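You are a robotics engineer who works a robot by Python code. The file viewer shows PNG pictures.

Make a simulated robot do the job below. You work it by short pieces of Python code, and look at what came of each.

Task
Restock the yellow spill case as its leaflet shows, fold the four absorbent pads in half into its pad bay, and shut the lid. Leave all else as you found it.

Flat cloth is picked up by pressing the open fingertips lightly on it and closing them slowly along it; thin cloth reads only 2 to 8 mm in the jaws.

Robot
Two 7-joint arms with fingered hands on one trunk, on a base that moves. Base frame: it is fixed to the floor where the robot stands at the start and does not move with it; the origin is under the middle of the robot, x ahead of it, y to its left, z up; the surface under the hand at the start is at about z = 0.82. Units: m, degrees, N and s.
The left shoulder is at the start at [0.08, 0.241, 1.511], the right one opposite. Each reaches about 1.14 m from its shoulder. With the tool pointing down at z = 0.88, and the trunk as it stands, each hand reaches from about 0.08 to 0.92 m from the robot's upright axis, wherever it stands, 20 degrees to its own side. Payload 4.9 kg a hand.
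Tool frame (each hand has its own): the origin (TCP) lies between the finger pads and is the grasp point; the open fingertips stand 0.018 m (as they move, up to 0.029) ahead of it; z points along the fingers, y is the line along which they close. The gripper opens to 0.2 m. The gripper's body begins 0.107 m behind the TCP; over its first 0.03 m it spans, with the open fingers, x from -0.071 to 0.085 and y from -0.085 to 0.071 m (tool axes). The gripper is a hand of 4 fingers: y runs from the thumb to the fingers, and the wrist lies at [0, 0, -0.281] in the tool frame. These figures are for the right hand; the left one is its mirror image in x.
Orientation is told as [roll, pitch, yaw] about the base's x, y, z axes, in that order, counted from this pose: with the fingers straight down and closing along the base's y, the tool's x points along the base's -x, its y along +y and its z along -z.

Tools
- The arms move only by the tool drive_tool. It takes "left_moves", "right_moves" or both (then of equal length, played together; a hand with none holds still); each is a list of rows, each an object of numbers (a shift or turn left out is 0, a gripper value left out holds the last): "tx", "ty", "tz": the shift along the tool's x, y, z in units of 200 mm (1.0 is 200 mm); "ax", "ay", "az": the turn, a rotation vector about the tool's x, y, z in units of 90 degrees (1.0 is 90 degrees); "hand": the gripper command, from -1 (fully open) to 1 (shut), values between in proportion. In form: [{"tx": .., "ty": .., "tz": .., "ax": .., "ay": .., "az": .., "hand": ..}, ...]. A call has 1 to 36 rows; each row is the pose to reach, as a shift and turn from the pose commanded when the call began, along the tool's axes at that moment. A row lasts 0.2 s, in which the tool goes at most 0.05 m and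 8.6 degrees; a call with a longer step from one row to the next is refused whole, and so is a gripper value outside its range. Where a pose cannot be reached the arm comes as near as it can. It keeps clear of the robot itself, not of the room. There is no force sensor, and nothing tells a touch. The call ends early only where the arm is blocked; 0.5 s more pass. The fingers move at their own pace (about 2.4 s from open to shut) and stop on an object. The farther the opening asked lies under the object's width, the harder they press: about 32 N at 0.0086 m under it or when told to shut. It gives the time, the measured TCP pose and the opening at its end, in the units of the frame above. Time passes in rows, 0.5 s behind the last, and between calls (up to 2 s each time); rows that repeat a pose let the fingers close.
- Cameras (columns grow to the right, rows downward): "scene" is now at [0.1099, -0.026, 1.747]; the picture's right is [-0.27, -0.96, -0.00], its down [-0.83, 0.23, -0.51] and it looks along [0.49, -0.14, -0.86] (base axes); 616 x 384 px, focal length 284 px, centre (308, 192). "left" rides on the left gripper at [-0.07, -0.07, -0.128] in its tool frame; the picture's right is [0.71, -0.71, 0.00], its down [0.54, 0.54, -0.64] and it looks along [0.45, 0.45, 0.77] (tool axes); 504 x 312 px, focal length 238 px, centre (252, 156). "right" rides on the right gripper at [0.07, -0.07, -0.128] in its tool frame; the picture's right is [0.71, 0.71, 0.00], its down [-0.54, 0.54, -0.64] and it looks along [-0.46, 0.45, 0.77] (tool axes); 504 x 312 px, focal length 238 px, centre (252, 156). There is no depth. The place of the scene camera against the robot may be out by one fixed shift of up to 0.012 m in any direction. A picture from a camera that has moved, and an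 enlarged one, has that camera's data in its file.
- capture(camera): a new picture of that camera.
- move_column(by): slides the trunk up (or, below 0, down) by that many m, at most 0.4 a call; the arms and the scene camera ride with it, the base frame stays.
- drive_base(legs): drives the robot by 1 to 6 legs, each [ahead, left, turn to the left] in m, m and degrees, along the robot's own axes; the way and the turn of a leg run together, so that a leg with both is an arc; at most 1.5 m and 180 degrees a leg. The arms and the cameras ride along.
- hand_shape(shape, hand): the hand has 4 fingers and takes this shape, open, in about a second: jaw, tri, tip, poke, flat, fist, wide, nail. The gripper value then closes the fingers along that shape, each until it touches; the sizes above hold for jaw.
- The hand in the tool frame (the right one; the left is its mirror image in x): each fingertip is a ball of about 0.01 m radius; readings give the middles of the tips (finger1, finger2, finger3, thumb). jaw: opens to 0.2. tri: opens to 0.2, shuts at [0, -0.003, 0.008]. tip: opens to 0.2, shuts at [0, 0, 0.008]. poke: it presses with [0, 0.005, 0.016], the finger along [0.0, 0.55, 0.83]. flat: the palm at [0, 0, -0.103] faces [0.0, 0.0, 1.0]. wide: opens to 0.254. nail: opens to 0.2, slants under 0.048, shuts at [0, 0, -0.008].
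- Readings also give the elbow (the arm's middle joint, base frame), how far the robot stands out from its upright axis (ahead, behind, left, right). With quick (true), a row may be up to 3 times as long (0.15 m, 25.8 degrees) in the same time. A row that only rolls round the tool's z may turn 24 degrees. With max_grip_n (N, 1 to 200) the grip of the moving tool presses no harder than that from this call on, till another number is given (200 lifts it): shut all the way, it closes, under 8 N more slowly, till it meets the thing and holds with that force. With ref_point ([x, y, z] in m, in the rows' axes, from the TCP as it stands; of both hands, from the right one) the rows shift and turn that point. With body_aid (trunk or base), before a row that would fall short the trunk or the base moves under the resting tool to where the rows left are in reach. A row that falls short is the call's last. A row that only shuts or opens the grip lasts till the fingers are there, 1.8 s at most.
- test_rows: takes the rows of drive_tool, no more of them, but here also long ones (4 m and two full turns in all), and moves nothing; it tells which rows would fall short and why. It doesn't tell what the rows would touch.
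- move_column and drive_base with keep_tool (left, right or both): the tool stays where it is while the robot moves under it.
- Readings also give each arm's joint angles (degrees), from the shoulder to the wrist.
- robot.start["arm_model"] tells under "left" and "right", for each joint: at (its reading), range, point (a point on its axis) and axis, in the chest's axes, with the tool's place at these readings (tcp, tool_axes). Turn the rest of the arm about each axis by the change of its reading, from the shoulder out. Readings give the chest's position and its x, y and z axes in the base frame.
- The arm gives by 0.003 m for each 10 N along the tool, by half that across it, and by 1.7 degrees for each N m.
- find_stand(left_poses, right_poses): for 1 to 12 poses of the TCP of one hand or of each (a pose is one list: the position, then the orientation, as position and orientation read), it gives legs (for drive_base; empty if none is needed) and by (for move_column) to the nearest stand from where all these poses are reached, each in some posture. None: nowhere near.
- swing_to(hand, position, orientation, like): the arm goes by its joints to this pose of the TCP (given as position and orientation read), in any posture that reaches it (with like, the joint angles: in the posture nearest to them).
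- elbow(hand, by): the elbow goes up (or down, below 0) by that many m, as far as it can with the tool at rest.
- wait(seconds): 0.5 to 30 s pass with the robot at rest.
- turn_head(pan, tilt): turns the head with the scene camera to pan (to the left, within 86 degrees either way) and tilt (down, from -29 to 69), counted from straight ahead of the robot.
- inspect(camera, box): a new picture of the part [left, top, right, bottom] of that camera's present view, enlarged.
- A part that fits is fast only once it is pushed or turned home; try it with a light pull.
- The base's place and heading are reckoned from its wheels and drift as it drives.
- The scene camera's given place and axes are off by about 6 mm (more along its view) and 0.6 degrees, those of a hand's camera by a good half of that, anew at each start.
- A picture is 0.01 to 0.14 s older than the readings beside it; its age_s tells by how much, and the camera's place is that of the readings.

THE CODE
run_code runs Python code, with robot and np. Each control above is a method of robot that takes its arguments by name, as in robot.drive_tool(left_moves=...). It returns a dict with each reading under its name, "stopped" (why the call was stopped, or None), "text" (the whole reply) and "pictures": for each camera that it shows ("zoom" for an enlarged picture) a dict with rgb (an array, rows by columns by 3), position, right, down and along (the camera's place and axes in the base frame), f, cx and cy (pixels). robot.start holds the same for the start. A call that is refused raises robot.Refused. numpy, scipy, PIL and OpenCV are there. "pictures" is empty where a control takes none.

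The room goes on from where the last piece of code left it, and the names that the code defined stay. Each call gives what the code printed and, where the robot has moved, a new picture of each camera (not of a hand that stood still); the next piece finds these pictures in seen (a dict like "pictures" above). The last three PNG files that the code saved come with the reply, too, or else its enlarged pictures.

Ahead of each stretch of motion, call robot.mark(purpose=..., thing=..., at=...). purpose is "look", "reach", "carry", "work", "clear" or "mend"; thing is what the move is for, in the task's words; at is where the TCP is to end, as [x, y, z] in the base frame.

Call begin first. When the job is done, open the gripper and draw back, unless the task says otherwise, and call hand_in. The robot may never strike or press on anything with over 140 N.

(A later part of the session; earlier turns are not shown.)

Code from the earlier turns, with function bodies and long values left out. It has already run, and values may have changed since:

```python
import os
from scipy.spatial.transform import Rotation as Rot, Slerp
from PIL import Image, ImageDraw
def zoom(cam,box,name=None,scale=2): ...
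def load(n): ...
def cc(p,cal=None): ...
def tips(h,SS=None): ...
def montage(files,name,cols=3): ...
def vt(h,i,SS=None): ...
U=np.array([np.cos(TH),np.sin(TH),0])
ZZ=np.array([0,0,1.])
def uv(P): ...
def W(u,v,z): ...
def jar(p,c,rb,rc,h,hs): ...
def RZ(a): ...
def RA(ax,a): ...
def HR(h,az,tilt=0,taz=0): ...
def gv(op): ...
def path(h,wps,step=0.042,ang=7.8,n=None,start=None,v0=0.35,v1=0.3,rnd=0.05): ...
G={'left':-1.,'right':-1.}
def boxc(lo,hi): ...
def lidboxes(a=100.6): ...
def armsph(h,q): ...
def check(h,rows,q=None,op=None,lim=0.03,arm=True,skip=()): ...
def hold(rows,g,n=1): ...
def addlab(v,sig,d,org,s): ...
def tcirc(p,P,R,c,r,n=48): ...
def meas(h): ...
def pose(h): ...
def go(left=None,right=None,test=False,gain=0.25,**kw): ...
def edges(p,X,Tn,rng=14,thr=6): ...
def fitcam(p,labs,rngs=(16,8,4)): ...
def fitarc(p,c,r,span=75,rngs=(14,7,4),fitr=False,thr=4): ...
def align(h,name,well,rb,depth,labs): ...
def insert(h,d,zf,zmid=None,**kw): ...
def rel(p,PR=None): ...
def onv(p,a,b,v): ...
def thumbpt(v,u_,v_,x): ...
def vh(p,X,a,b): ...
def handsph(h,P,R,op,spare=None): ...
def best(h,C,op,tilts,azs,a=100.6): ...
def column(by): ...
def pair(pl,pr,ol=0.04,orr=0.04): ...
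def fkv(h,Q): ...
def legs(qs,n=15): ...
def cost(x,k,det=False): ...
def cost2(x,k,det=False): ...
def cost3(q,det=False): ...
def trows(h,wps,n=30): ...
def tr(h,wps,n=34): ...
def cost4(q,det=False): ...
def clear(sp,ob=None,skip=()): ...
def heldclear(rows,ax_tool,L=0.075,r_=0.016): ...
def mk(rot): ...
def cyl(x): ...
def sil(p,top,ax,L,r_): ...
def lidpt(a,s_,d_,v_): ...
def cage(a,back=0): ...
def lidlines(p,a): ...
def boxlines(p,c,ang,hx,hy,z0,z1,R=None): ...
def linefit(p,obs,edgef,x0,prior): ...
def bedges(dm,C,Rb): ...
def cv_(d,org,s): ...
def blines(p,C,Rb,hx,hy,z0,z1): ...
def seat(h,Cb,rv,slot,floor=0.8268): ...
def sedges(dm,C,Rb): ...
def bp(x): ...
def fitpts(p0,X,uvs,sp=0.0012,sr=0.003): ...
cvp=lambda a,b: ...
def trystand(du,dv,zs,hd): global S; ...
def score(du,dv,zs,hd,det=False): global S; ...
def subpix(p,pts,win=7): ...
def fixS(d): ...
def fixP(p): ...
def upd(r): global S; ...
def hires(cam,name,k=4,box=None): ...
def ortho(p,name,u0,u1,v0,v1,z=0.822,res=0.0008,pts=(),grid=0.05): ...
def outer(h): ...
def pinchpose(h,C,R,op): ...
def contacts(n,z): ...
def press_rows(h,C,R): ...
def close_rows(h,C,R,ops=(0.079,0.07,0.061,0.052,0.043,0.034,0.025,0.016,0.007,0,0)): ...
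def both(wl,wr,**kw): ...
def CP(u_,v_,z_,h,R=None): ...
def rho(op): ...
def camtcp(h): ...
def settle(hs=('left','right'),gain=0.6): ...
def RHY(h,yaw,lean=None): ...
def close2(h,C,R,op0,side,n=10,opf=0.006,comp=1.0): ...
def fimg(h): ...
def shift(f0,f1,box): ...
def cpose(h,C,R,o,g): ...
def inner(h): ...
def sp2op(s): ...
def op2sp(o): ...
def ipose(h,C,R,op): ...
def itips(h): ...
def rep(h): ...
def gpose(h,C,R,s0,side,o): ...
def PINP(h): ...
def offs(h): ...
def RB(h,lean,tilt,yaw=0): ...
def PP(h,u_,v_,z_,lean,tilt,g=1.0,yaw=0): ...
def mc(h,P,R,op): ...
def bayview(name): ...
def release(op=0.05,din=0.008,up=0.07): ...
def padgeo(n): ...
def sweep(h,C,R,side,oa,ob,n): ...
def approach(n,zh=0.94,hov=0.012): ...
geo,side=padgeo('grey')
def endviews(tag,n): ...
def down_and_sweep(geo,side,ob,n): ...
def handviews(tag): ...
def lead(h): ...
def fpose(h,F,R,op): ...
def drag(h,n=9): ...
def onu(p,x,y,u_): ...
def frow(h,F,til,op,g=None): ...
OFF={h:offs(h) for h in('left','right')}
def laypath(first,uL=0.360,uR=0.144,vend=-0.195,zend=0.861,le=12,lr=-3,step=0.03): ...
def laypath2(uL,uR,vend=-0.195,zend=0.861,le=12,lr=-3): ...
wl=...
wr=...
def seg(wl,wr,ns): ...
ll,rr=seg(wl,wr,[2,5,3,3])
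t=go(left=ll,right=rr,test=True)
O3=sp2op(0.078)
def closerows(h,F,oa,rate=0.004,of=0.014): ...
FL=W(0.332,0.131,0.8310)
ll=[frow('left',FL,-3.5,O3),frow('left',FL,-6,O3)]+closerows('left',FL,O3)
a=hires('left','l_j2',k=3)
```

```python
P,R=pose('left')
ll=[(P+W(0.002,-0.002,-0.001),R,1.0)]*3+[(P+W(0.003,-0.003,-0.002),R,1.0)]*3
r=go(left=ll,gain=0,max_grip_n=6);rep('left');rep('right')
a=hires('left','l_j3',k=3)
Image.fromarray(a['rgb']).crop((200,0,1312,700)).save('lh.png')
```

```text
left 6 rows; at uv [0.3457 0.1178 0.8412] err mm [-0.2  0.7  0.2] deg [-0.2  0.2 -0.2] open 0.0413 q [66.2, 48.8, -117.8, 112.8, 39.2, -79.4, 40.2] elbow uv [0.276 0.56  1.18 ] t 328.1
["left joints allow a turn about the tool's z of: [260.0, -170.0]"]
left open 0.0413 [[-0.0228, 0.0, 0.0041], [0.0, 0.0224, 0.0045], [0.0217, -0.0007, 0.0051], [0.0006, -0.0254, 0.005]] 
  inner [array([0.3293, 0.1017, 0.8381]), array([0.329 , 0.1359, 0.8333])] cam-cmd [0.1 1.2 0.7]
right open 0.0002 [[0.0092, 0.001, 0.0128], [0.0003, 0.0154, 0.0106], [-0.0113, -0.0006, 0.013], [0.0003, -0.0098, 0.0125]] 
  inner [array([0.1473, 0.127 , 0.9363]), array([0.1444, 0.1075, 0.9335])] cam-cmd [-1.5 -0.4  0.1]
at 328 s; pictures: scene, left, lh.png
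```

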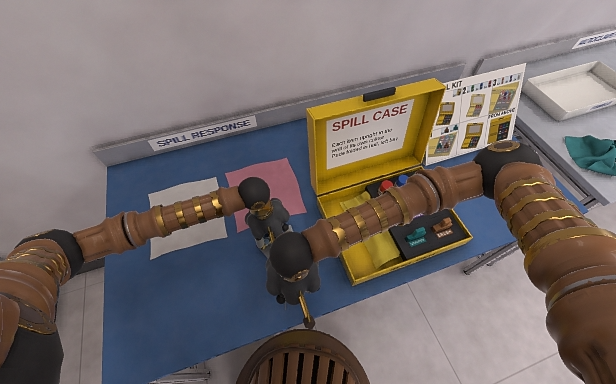

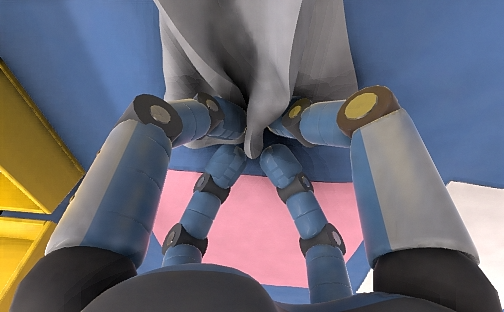

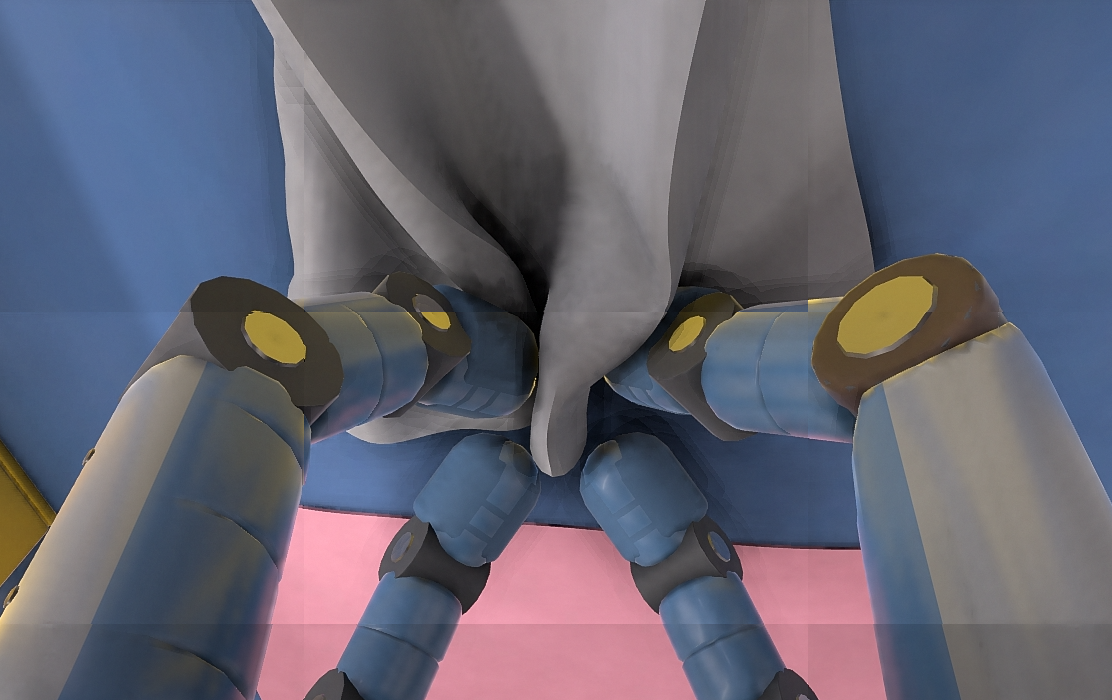

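```python
OFF['left']=offs('left');print(OFF['left'])
wl=[PP('left',0.329,0.119,0.86,3,-4),PP('left',0.331,0.118,0.95,3,0)]
wr=[PP('right',0.138,0.118,0.938,4,0),PP('right',0.122,0.118,0.95,0,0)]
ll,rr=seg(wl,wr,[5,7])
print([round(float(np.linalg.norm((a[0]+a[1]@OFF['left'])-(b[0]+b[1]@OFF['right']))),3) for a,b in zip(ll,rr)])
robot.mark(purpose='carry',thing='grey absorbent pad',at=[float(x) for x in ll[-1][0]])
r=go(left=ll,right=rr,gain=0.3);rep('left');rep('right')
a=hires('left','l_j4',k=2);b=hires('right','r_j4',k=2)
Image.fromarray(np.vstack([a['rgb'],b['rgb']])).save('hands.png')
```

```text
[-0.0111 -0.0127  0.0045]
[0.208, 0.207, 0.207, 0.206, 0.206, 0.205, 0.204, 0.204, 0.204, 0.205, 0.207, 0.209]
left 12 rows; at uv [0.3481 0.1173 0.9563] err mm [0.5 0.5 0.9] deg [ 0.1 -0.2  0. ] open 0.0 q [59.1, 52.9, -106.2, 121.9, 47.2, -97.6, 47.5] elbow uv [0.32  0.532 1.209] t 331.5
right 12 rows; at uv [0.1123 0.118  0.9608] err mm [-0.6  1.3 -1. ] deg [0.1 0.2 0.3] open 0.0002 q [14.9, 68.3, -117.7, 129.5, 55.7, -84.3, 49.2] elbow uv [ 0.103 -0.292  1.31 ] t 331.5
["left joints allow a turn about the tool's z of: [260.0, -150.0]", "right joints allow a turn about the tool's z of: [150.0, -250.0]"]
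left open 0.0 [[-0.0106, 0.0007, 0.0089], [0.0006, 0.0103, 0.0108], [0.011, 0.0004, 0.0089], [0.0, -0.0098, 0.0093]] 
  inner [array([0.3416, 0.1094, 0.947 ]), array([0.3417, 0.1243, 0.9466])] cam-cmd [ 1.1  1.9 -0.1]
right open 0.0002 [[0.0092, 0.001, 0.0128], [0.0003, 0.0154, 0.0106], [-0.0113, -0.0006, 0.013], [0.0003, -0.0098, 0.0125]] 
  inner [array([0.1229, 0.1292, 0.9502]), array([0.1199, 0.1096, 0.9478])] cam-cmd [-1.4 -0.9  1.9]
at 332 s; pictures: scene, right, left, hands.png
```

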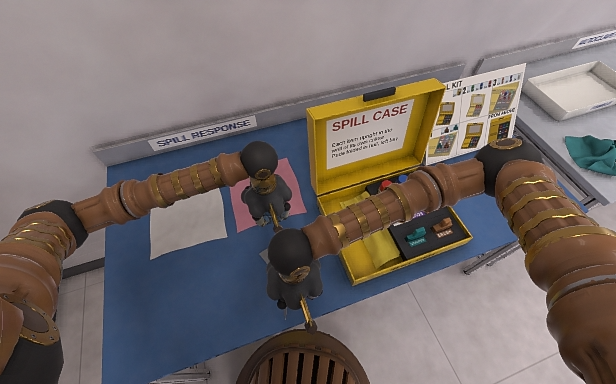

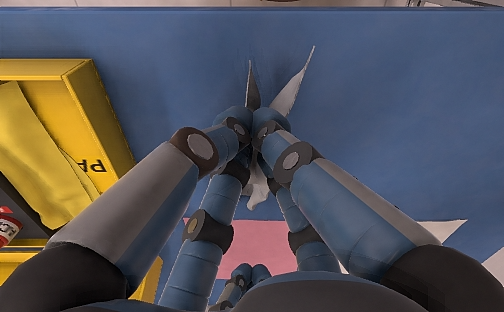

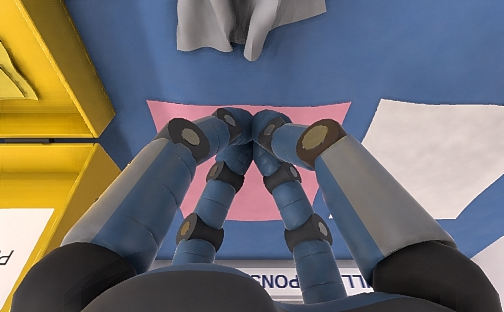

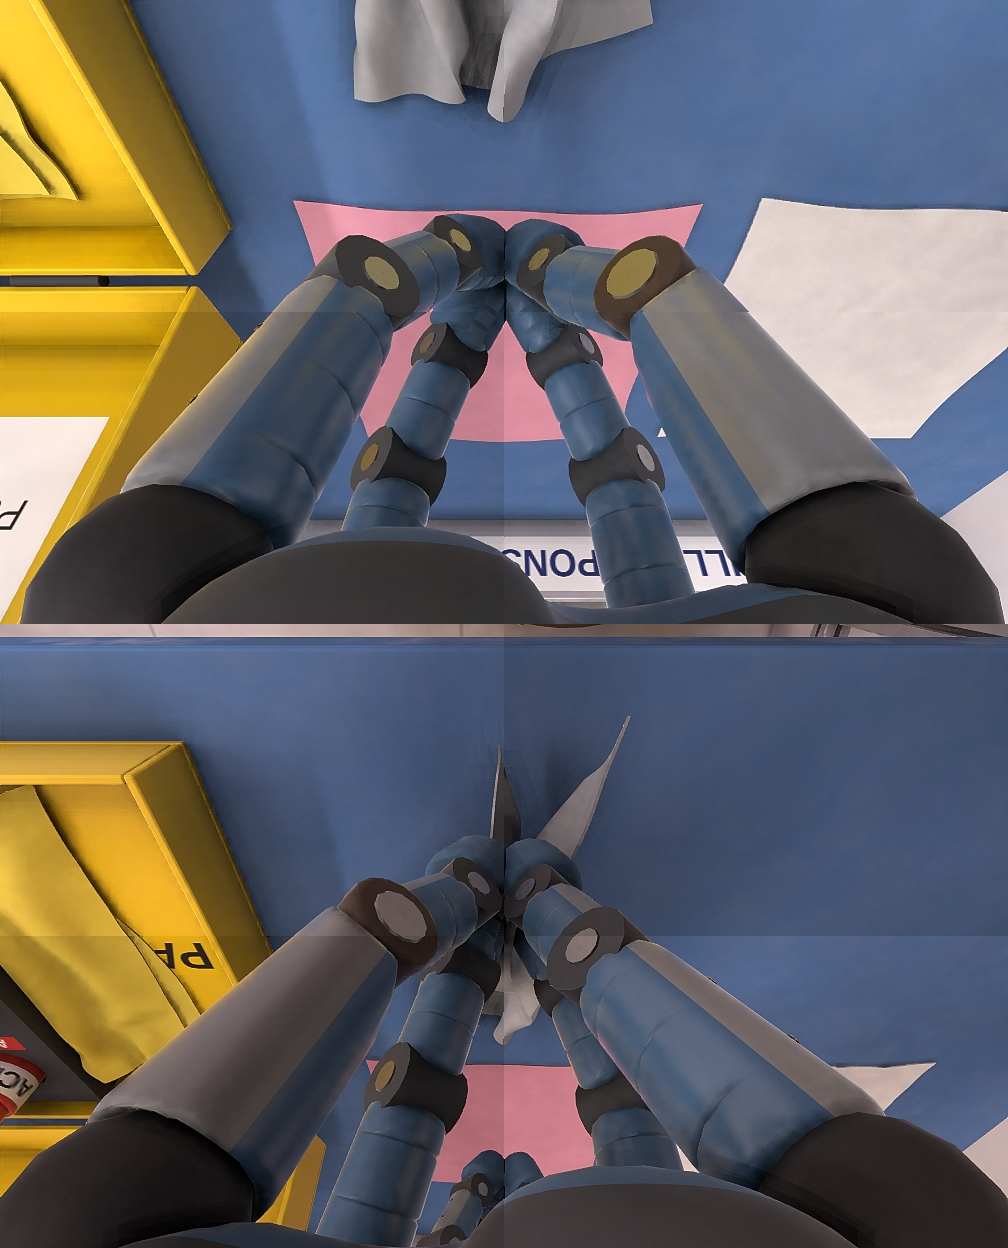

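```python
a=hires('left','l_j4',k=4);b=hires('right','r_j4',k=6,box=[220,160,290,230]);s=hires('scene','s_j4',k=6,box=[255,200,310,270])
aC=rel(a,meas('left'));bC=rel(b,meas('right'));sC=cc(s)
Image.fromarray(a['rgb']).crop((660,0,1360,300)).resize((1400,600),Image.BICUBIC).save('m1.png')
Image.fromarray(b['rgb']).crop((230*6,170*6,285*6,220*6)).resize((660,600),Image.BICUBIC).save('m2.png')
Image.fromarray(s['rgb']).crop((255*6,210*6,310*6,260*6)).resize((660,600),Image.BICUBIC).save('m3.png')
M=Image.new('RGB',(1400,1200));M.paste(Image.open('m1.png'),(0,0));M.paste(Image.open('m2.png'),(0,600));M.paste(Image.open('m3.png'),(700,600));[os.remove('m%d.png'%i) for i in(1,2,3)];M.save('mm.png')
_=ortho(aC,'or',0.27,0.38,0.0,0.22,res=0.0002,grid=0.02)
```

```text
at 335 s; pictures: mm.png, or.png
```

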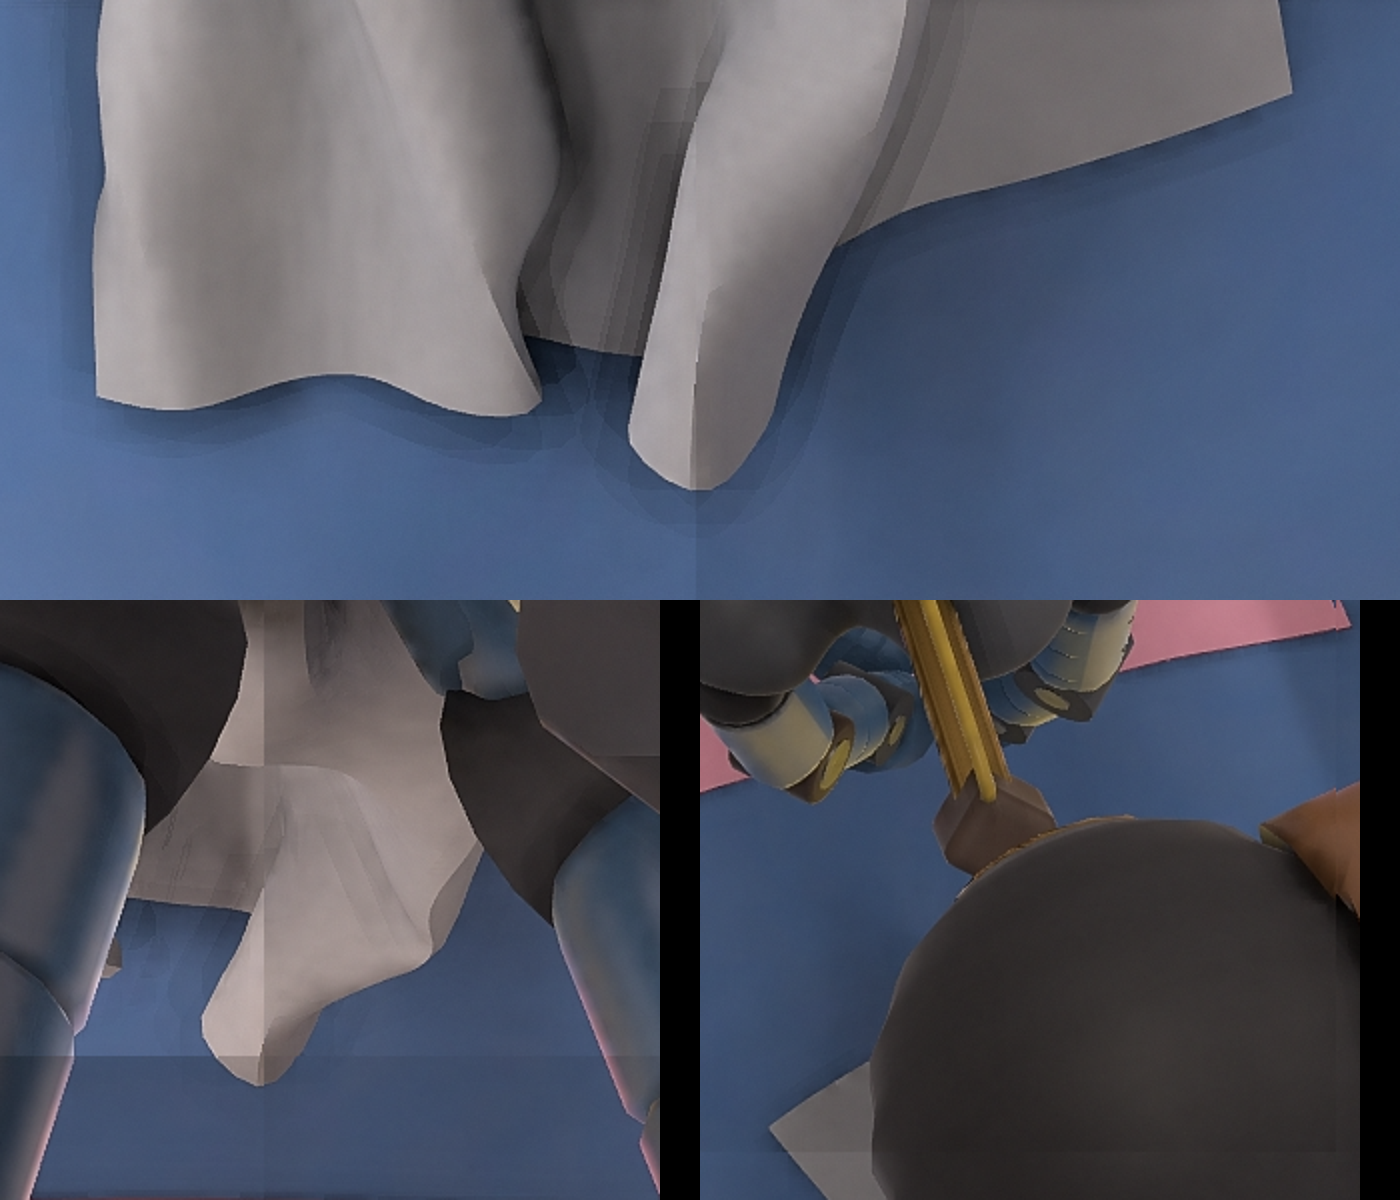

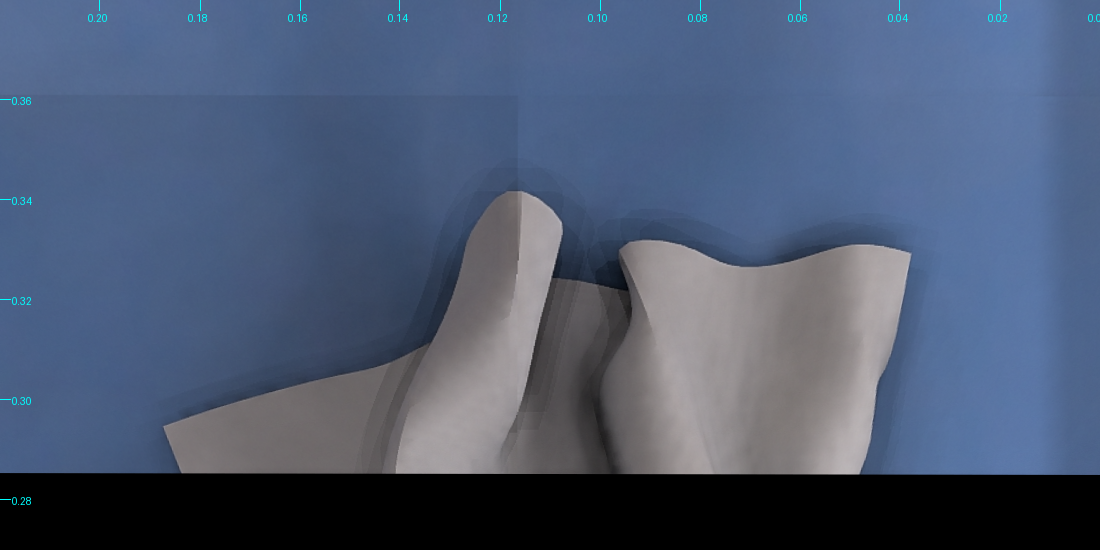

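```python
RL8=RHY('left',6,-3.5)
o4=sp2op(0.085);C4=W(0.295,0.112,0.8308)
wr=[PP('right',0.118,0.135,0.925,0,0),PP('right',0.108,0.155,0.89,-1,0),PP('right',0.098,0.125,0.858,-1,0)]
wl=[(pose('left')[0]+W(0.003,0,-0.01),pose('left')[1],gv(0.05)),(ipose('left',C4+0.09*ZZ,RL8,o4),RL8,gv(o4)),(ipose('left',C4+0.06*ZZ,RL8,o4),RL8,gv(o4))]
ll,rr=seg(wl,wr,[3,3,4])
pair(ll,rr,o4,0.01);check('left',ll)
robot.mark(purpose='mend',thing='grey absorbent pad',at=[float(x) for x in ll[-1][0]])
r=go(left=ll,right=rr,gain=0.3);rep('left');rep('right')
a=hires('left','l_j5',k=2);b=hires('right','r_j5',k=2)
Image.fromarray(np.vstack([a['rgb'],b['rgb']])).save('hands.png')
_=ortho(rel(a,meas('left')),'or',0.24,0.38,0.0,0.24,res=0.00025,grid=0.02,pts=[tuple(uv(t)[:2]) for t in itips('left')])
```

```text
arms apart (0.05, 5)
left 10 rows; close: {} ik err 0.0 q [  60.   49. -111.  117.   41.  -94.   52.] elbow [0.3  0.53 1.18]
left 10 rows; at uv [0.3375 0.1174 0.9021] err mm [0.8 1.1 0.7] deg [-0.3  0.2 -0.2] open 0.1016 q [60.9, 48.8, -111.0, 118.0, 41.4, -94.2, 51.4] elbow uv [0.299 0.531 1.187] t 337.9
right 10 rows; at uv [0.0881 0.1252 0.8691] err mm [-1.   1.5 -0.9] deg [ 0.2 -0.1  0.1] open 0.0002 q [14.3, 62.3, -126.3, 122.2, 47.4, -78.6, 48.9] elbow uv [ 0.088 -0.276  1.259] t 337.9
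["left joints allow a turn about the tool's z of: [260.0, -160.0]", "right joints allow a turn about the tool's z of: [170.0, -250.0]"]
left open 0.1016 [[-0.0609, -0.0004, 0.0088], [-0.0005, 0.0594, 0.0082], [0.0609, -0.0005, 0.0082], [0.0, -0.0603, 0.0078]] 
  inner [array([0.2993, 0.0705, 0.8911]), array([0.2912, 0.1555, 0.8918])] cam-cmd [ 0.8 -0.4  0.7]
right open 0.0002 [[0.0082, 0.0017, 0.013], [0.0021, 0.0143, 0.0103], [-0.01, 0.0003, 0.0133], [0.0003, -0.0098, 0.0125]] 
  inner [array([0.0965, 0.1368, 0.8587]), array([0.0952, 0.1184, 0.8557])] cam-cmd [-0.5 -0.3  0.5]
at 338 s; pictures: scene, right, left, hands.png, or.png
```

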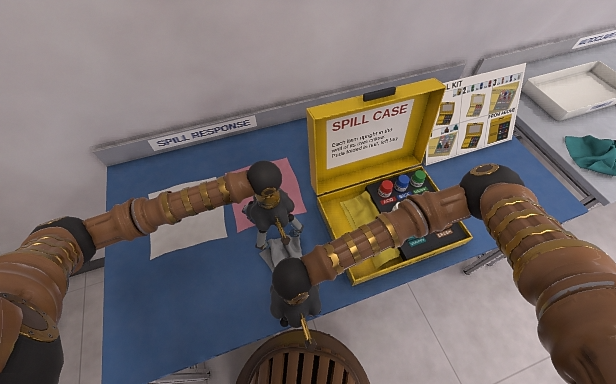

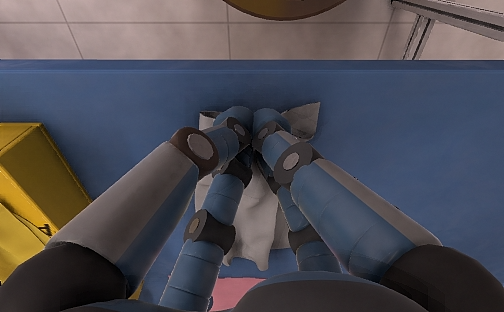

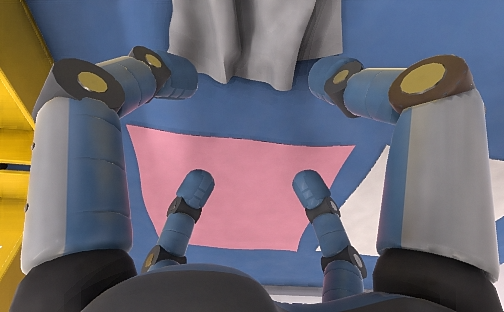

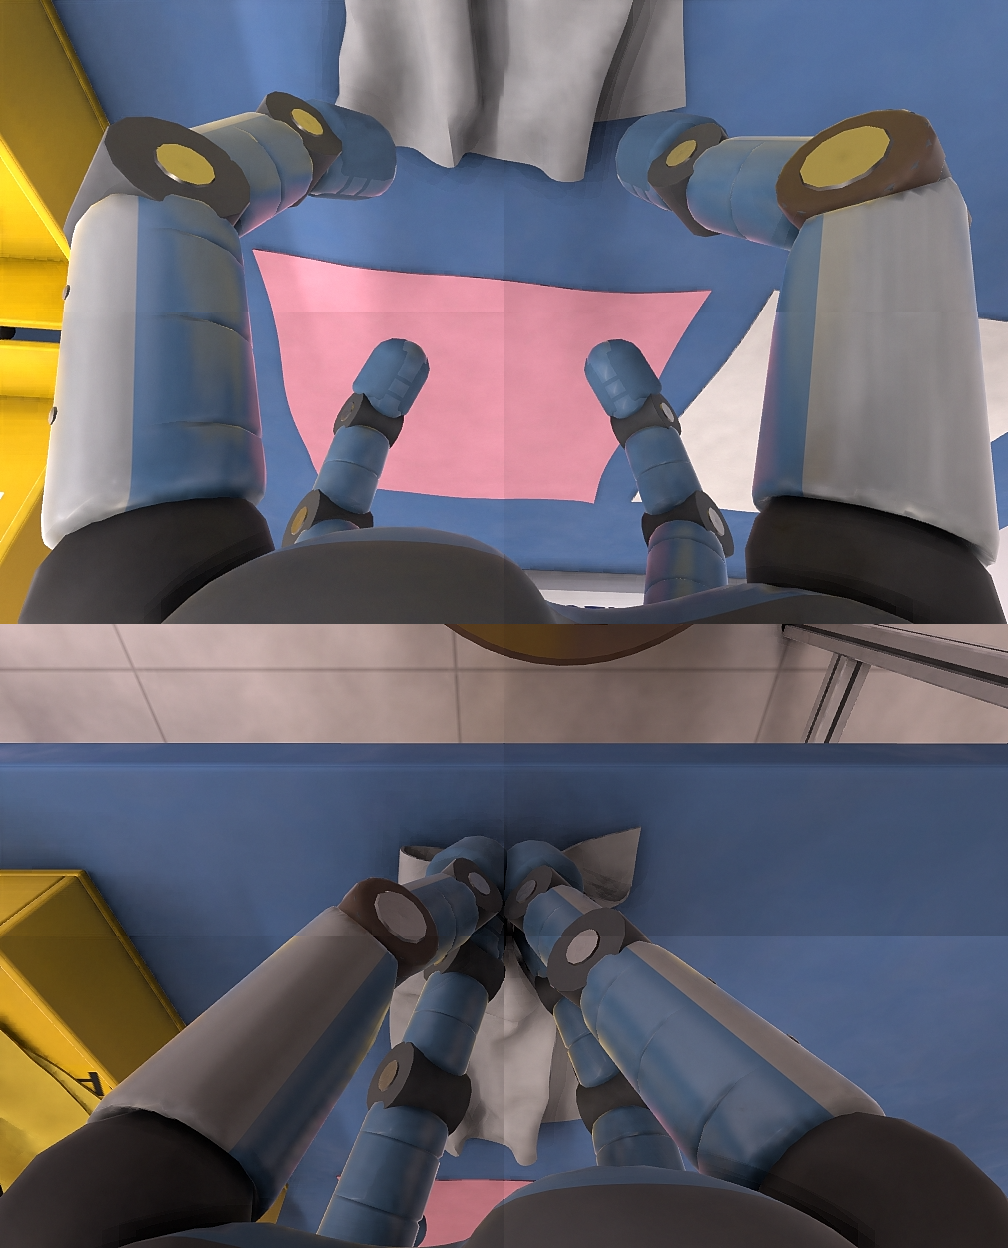

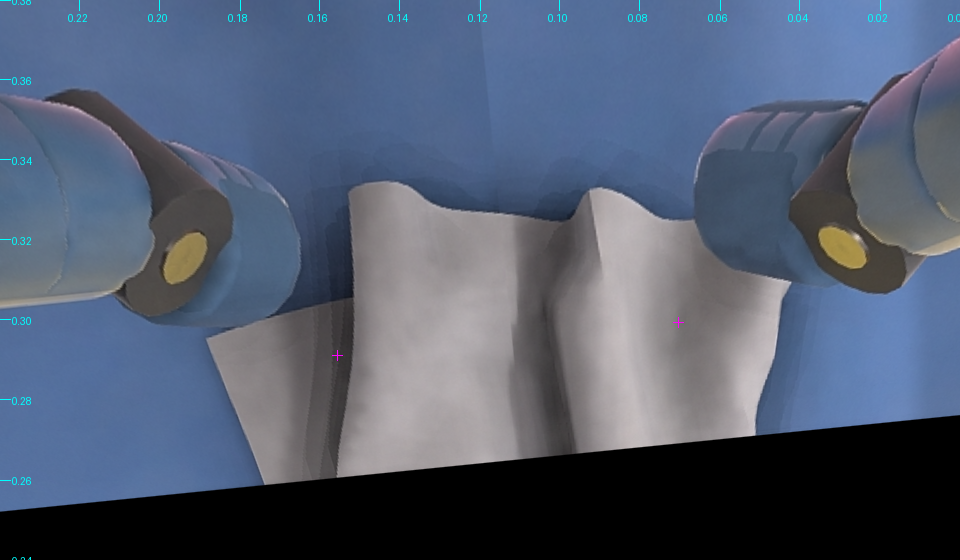

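```python
geo['left']=(geo['left'][0],RHY('left',8,-3.5))
def frow2(h,Fm,til,op):
    """pose by the inner finger on the -v side"""
    R=RA(U,til)@geo[h][1];d=np.array([-1,0,0.]);return (np.array(Fm)-R@(d*rho(op)+[0,0,0.008]),R,gv(op))
Fm=W(0.294,0.070,0.8308);o4=sp2op(0.10);o5=0.195
x=frow2('left',Fm,0,o4);print(uv(x[0]+x[1]@(lead('left')*rho(o4)+[0,0,0.008])))
ll=path('left',[frow2('left',Fm+0.02*ZZ,0,o4),x],step=0.016)
ll+=[frow2('left',Fm,0,o) for o in np.linspace(o4,o5,8)[1:]]
ll+=[frow2('left',Fm-0.0005*ZZ,t,o5) for t in(2.5,5)]
ll+=[frow2('left',Fm-0.0005*ZZ+W(0.002,-0.036,0)*t,5,o5) for t in(0.2,0.5,0.8,1)]
ll+=[frow2('left',Fm+W(0.002,-0.036,0.012),3,o5),frow2('left',Fm+W(0.002,-0.036,0.03),0,o5)]
check('left',ll,lim=0.02)
robot.mark(purpose='mend',thing='grey absorbent pad',at=[float(x) for x in ll[-1][0]])
r=go(left=ll,gain=0);rep('left');rep('right')
a=hires('left','l_j6',k=2);b=hires('right','r_j6',k=2)
Image.fromarray(np.vstack([a['rgb'],b['rgb']])).save('hands.png')
s=hires('scene','s_j6',k=5,box=[240,200,330,300])
_=ortho(cc(s),'or',0.12,0.42,-0.05,0.30,res=0.0003,grid=0.02,pts=[tuple(uv(t)[:2]) for t in itips('left')])
```

```text
[0.2801 0.169  0.8308]
left 21 rows; close: {'table': (0.0, 13)} ik err 0.0 q [  60.   48. -111.  112.   41.  -91.   50.] elbow [0.3  0.53 1.18]
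left 21 rows; at uv [0.3602 0.119  0.8748] err mm [ 0.4 -0.3  1.4] deg [ 0.2  0.1 -0.3] open 0.1948 q [60.6, 48.4, -111.3, 112.8, 40.5, -90.9, 50.3] elbow uv [0.292 0.527 1.18 ] t 342.9
["left joints allow a turn about the tool's z of: [260.0, -170.0]"]
left open 0.1948 [[-0.1065, 0.0, 0.0077], [-0.0001, 0.1076, 0.0083], [0.1069, -0.0003, 0.0081], [0.0001, -0.1069, 0.0081]] 
  inner [array([0.2963, 0.0344, 0.8623]), array([0.2757, 0.184 , 0.8624])] cam-cmd [-1.1 -1.1 -0. ]
right open 0.0002 [[0.0082, 0.0017, 0.013], [0.0021, 0.0143, 0.0103], [-0.01, 0.0003, 0.0133], [0.0003, -0.0098, 0.0125]] 
  inner [array([0.0965, 0.1371, 0.8587]), array([0.0951, 0.1187, 0.8557])] cam-cmd [-0.3 -0.4  0.6]
at 344 s; pictures: scene, left, hands.png, or.png
```

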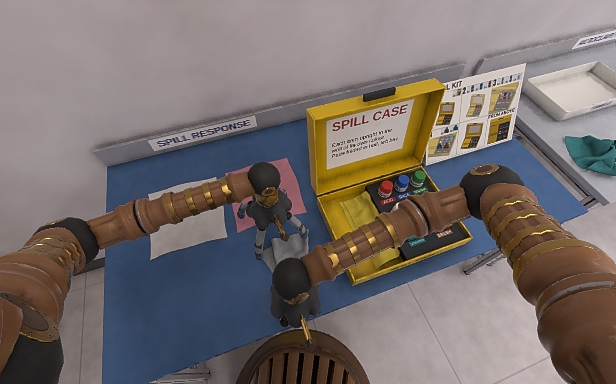

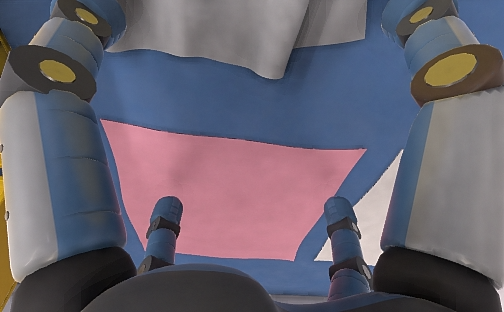

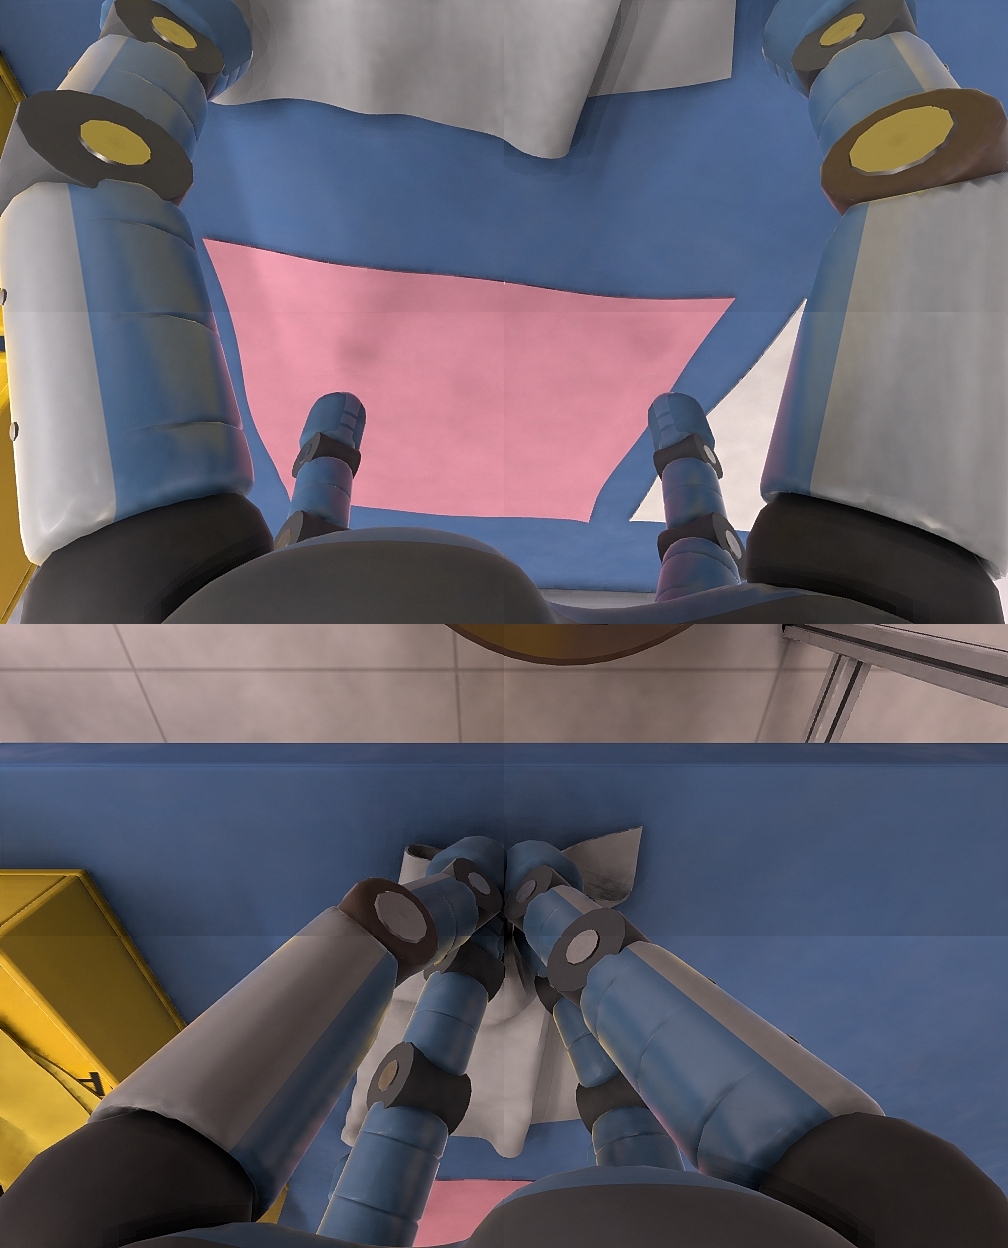

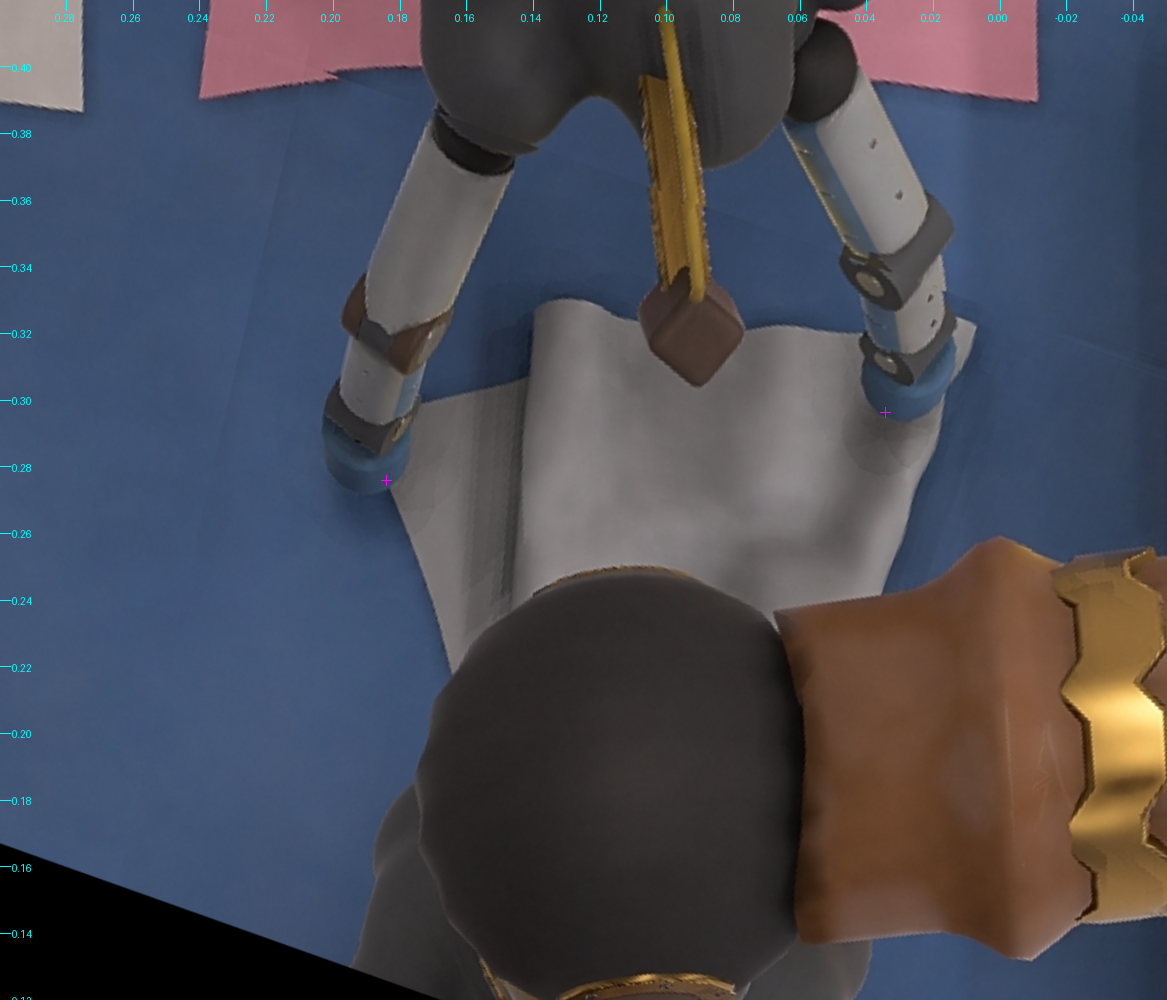

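```python
s6=0.086;o6=sp2op(s6);C6=W(0.289,0.113,0.8312);RL6=geo['left'][1]
robot.mark(purpose='mend',thing='grey absorbent pad',at=[float(x) for x in ipose('left',C6,RL6,0.02)])
ll=path('left',[(ipose('left',C6+0.035*ZZ,RL6,o6),RL6,gv(o6))],n=6)
r=go(left=ll,gain=0,max_grip_n=20)
settle(('left',))
ll=path('left',[(ipose('left',C6,RL6,o6),RL6,gv(o6))],step=0.012)
ll+=[(ipose('left',C6,RL6,o),RL6,gv(o)) for o in np.linspace(o6,0.051,14)[1:]]
r=go(left=ll,gain=0,max_grip_n=3);rep('left')
handviews('j7')
```

```text
left 6 rows; at uv [0.3313 0.1183 0.8752] err mm [ 0.3 -0.6 -1.6] deg [ 0.2  0.1 -0.3] open 0.1135 q [61.4, 47.4, -113.5, 115.8, 38.8, -92.4, 53.0] elbow uv [0.283 0.529 1.177] t 345.7
["left joints allow a turn about the tool's z of: [270.0, -160.0]"]
left cam-cmd [ 0.6 -0.7 -2.2] read-cmd [ 0.3 -0.6 -1.6]
left 18 rows; at uv [0.3135 0.116  0.8413] err mm [ 0.5 -0.4  0.6] deg [ 0.2  0.1 -0.3] open 0.0664 q [61.7, 45.8, -117.3, 113.5, 36.0, -89.4, 54.1] elbow uv [0.275 0.526 1.164] t 349.9
["left joints allow a turn about the tool's z of: [270.0, -150.0]"]
left open 0.0664 [[-0.0412, 0.0004, 0.0068], [0.0, 0.0392, 0.0069], [0.0404, 0.0, 0.0072], [0.0007, -0.0414, 0.0079]] 
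  inner [array([0.2893, 0.083 , 0.8327]), array([0.2815, 0.1417, 0.8318])] cam-cmd [-0.6 -0.8  0.8]
at 350 s; pictures: scene, left, hands.png
```

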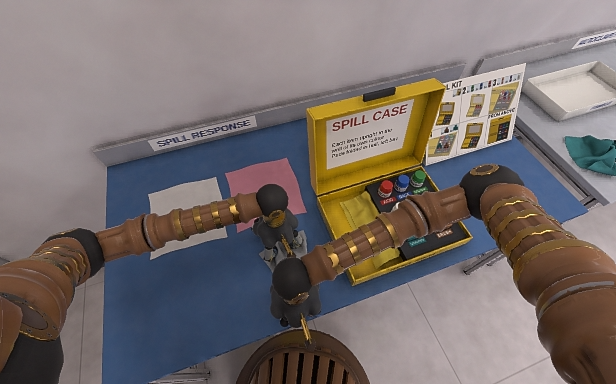

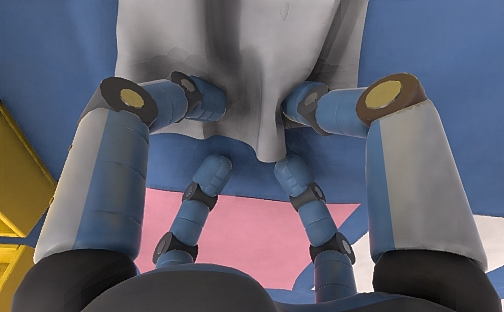

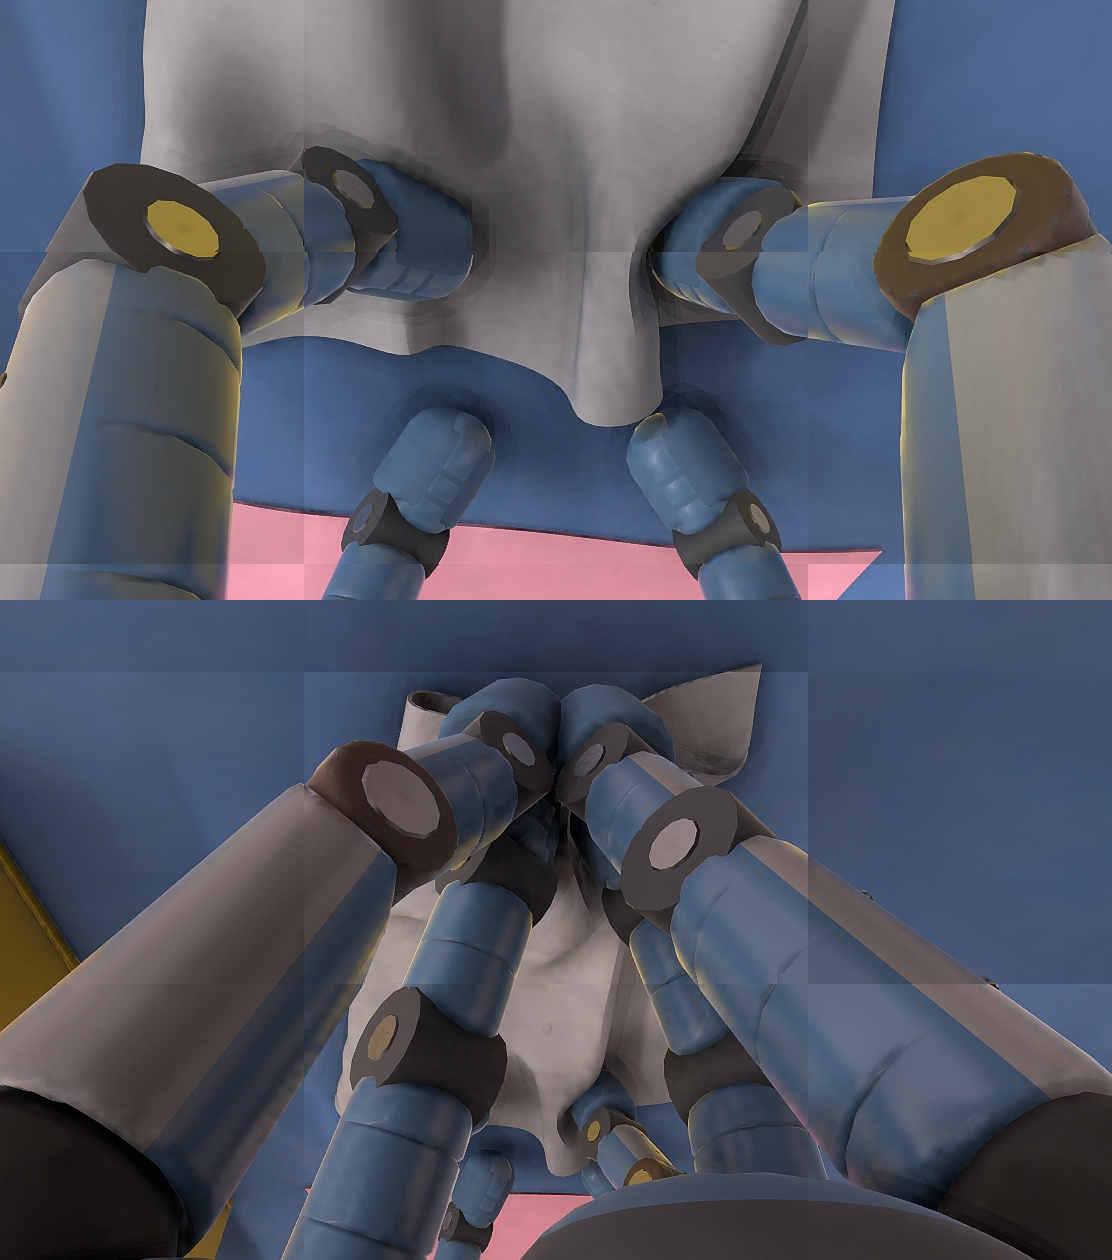

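```python
ll=[(ipose('left',C6+0.0005*ZZ,RL6,o),RL6,1.0) for o in np.linspace(0.05,0.022,12)]
r=go(left=ll,gain=0,max_grip_n=4);rep('left')
handviews('j8')
```

```text
left 12 rows; at uv [0.3031 0.1163 0.8409] err mm [0.2 1.3 0.3] deg [ 0.2  0.2 -0.3] open 0.0325 q [61.9, 45.4, -118.3, 114.4, 35.3, -89.9, 55.0] elbow uv [0.277 0.525 1.161] t 355.5
["left joints allow a turn about the tool's z of: [270.0, -150.0]"]
left open 0.0325 [[-0.0221, -0.0008, 0.0071], [0.0, 0.0204, 0.0055], [0.0222, -0.0001, 0.0059], [0.0, -0.0232, 0.0056]] 
  inner [array([0.2895, 0.0992, 0.8328]), array([0.285 , 0.1304, 0.8344])] cam-cmd [-2.1  0.6 -1. ]
at 356 s; pictures: scene, left, hands.png
```

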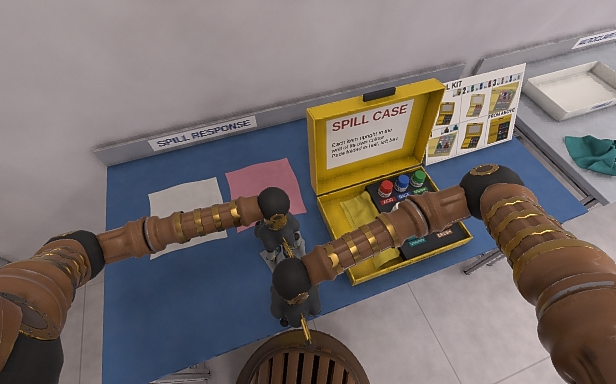

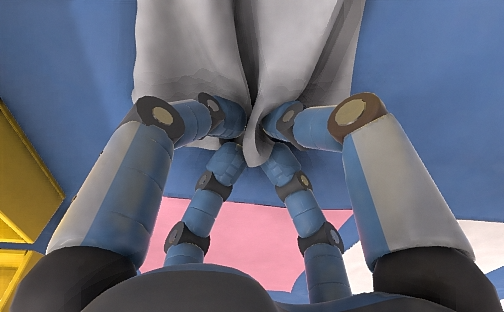

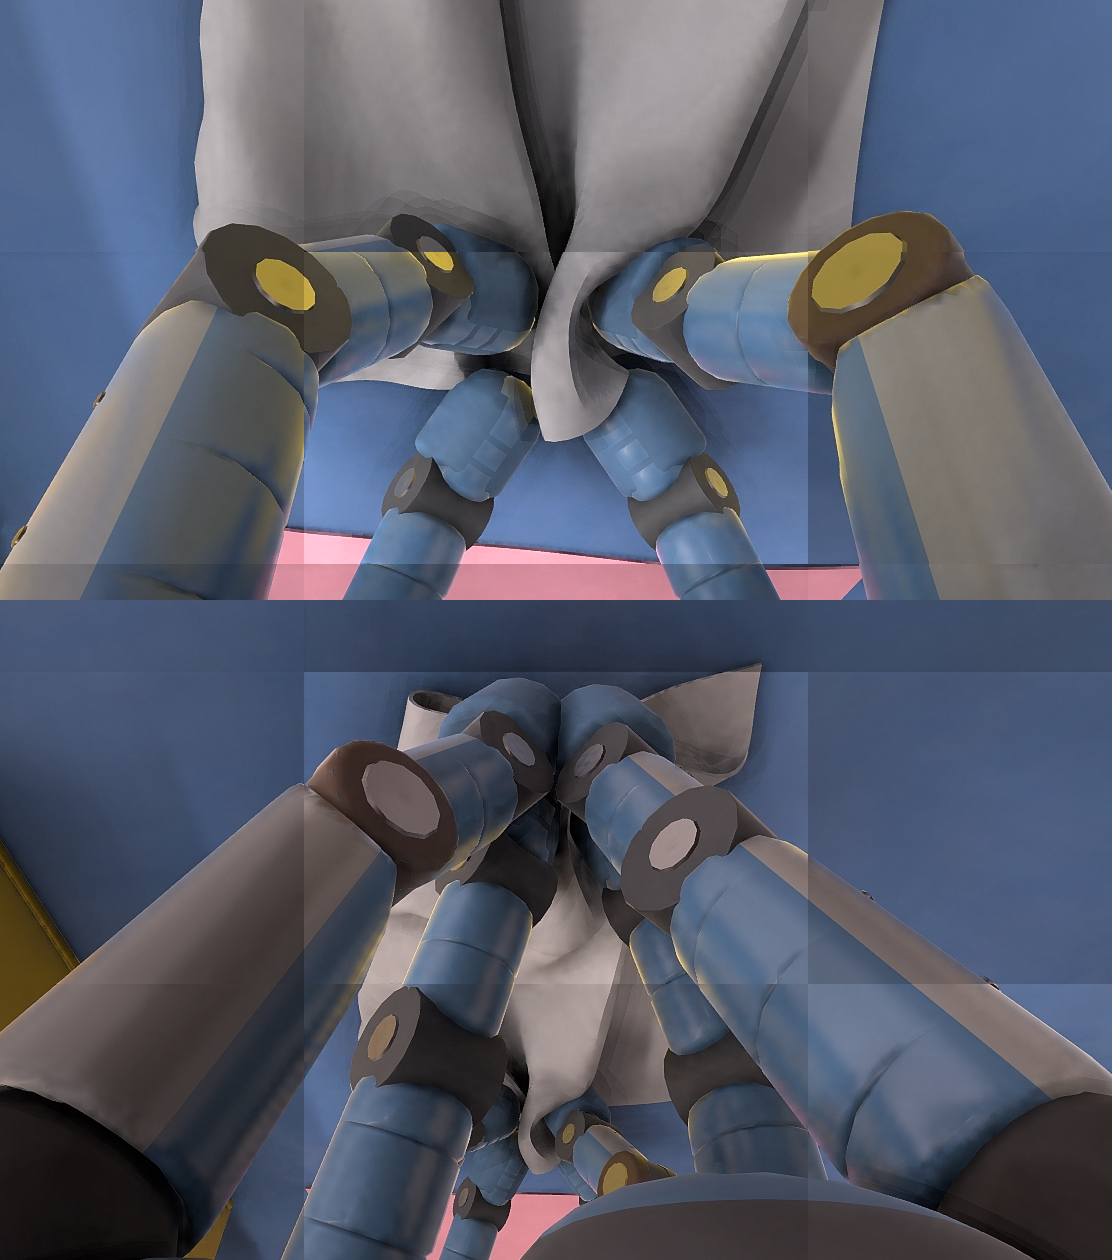

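```python
P,R=pose('left')
OFF['left']=np.array([-0.0080,-0.0090,0.005]);OFF['right']=offs('right')
wl=[(P,R,1.0),PP('left',0.295,0.113,0.865,3,0,yaw=4),PP('left',0.335,0.06,0.965,5,0)]
wr=[(pose('right')[0],pose('right')[1],1.0),PP('right',0.100,0.122,0.875,-1,0),PP('right',0.132,0.06,0.965,0,0)]
ll,rr=seg(wl,wr,[3,4,7])
pair(ll,rr,0.02,0.01)
robot.mark(purpose='carry',thing='grey absorbent pad',at=[float(x) for x in rr[-1][0]])
r=go(left=ll,right=rr,gain=0.3,max_grip_n=6);rep('left');rep('right')
a=hires('left','l_j9',k=2);b=hires('right','r_j9',k=2)
Image.fromarray(np.vstack([a['rgb'],b['rgb']])).save('hands.png')
zoom('scene',[240,190,360,320],'z1',scale=2)
```

```text
arms apart (0.031, 0)
left 14 rows; at uv [0.3451 0.06   0.9718] err mm [-1.4  0.7  0.8] deg [-0.1  0.   0.3] open 0.0211 q [49.3, 51.1, -100.2, 119.1, 45.8, -101.0, 51.3] elbow uv [0.334 0.475 1.202] t 359.7
right 14 rows; at uv [0.125  0.0585 0.9762] err mm [ 1.   0.8 -0.6] deg [ 0.  -0.   0.2] open 0.0002 q [22.2, 73.9, -119.1, 132.3, 57.9, -81.0, 44.4] elbow uv [ 0.079 -0.343  1.345] t 359.7
["left joints allow a turn about the tool's z of: [260.0, -140.0]", "right joints allow a turn about the tool's z of: [160.0, -240.0]"]
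left open 0.0211 [[-0.0144, 0.0002, 0.0049], [-0.0008, 0.0128, 0.005], [0.0148, -0.0015, 0.0054], [-0.0005, -0.0156, 0.0055]] 
  inner [array([0.3356, 0.0496, 0.9661]), array([0.3342, 0.0706, 0.9653])] cam-cmd [-1.2  1.  -1.2]
right open 0.0002 [[0.0082, 0.0017, 0.013], [0.0021, 0.0143, 0.0103], [-0.01, 0.0003, 0.0133], [0.0003, -0.0098, 0.0125]] 
  inner [array([0.1336, 0.0701, 0.9659]), array([0.1323, 0.0516, 0.9629])] cam-cmd [-1.6 -0.   0.3]
at 361 s; pictures: scene, right, left, hands.png, z1.png
```

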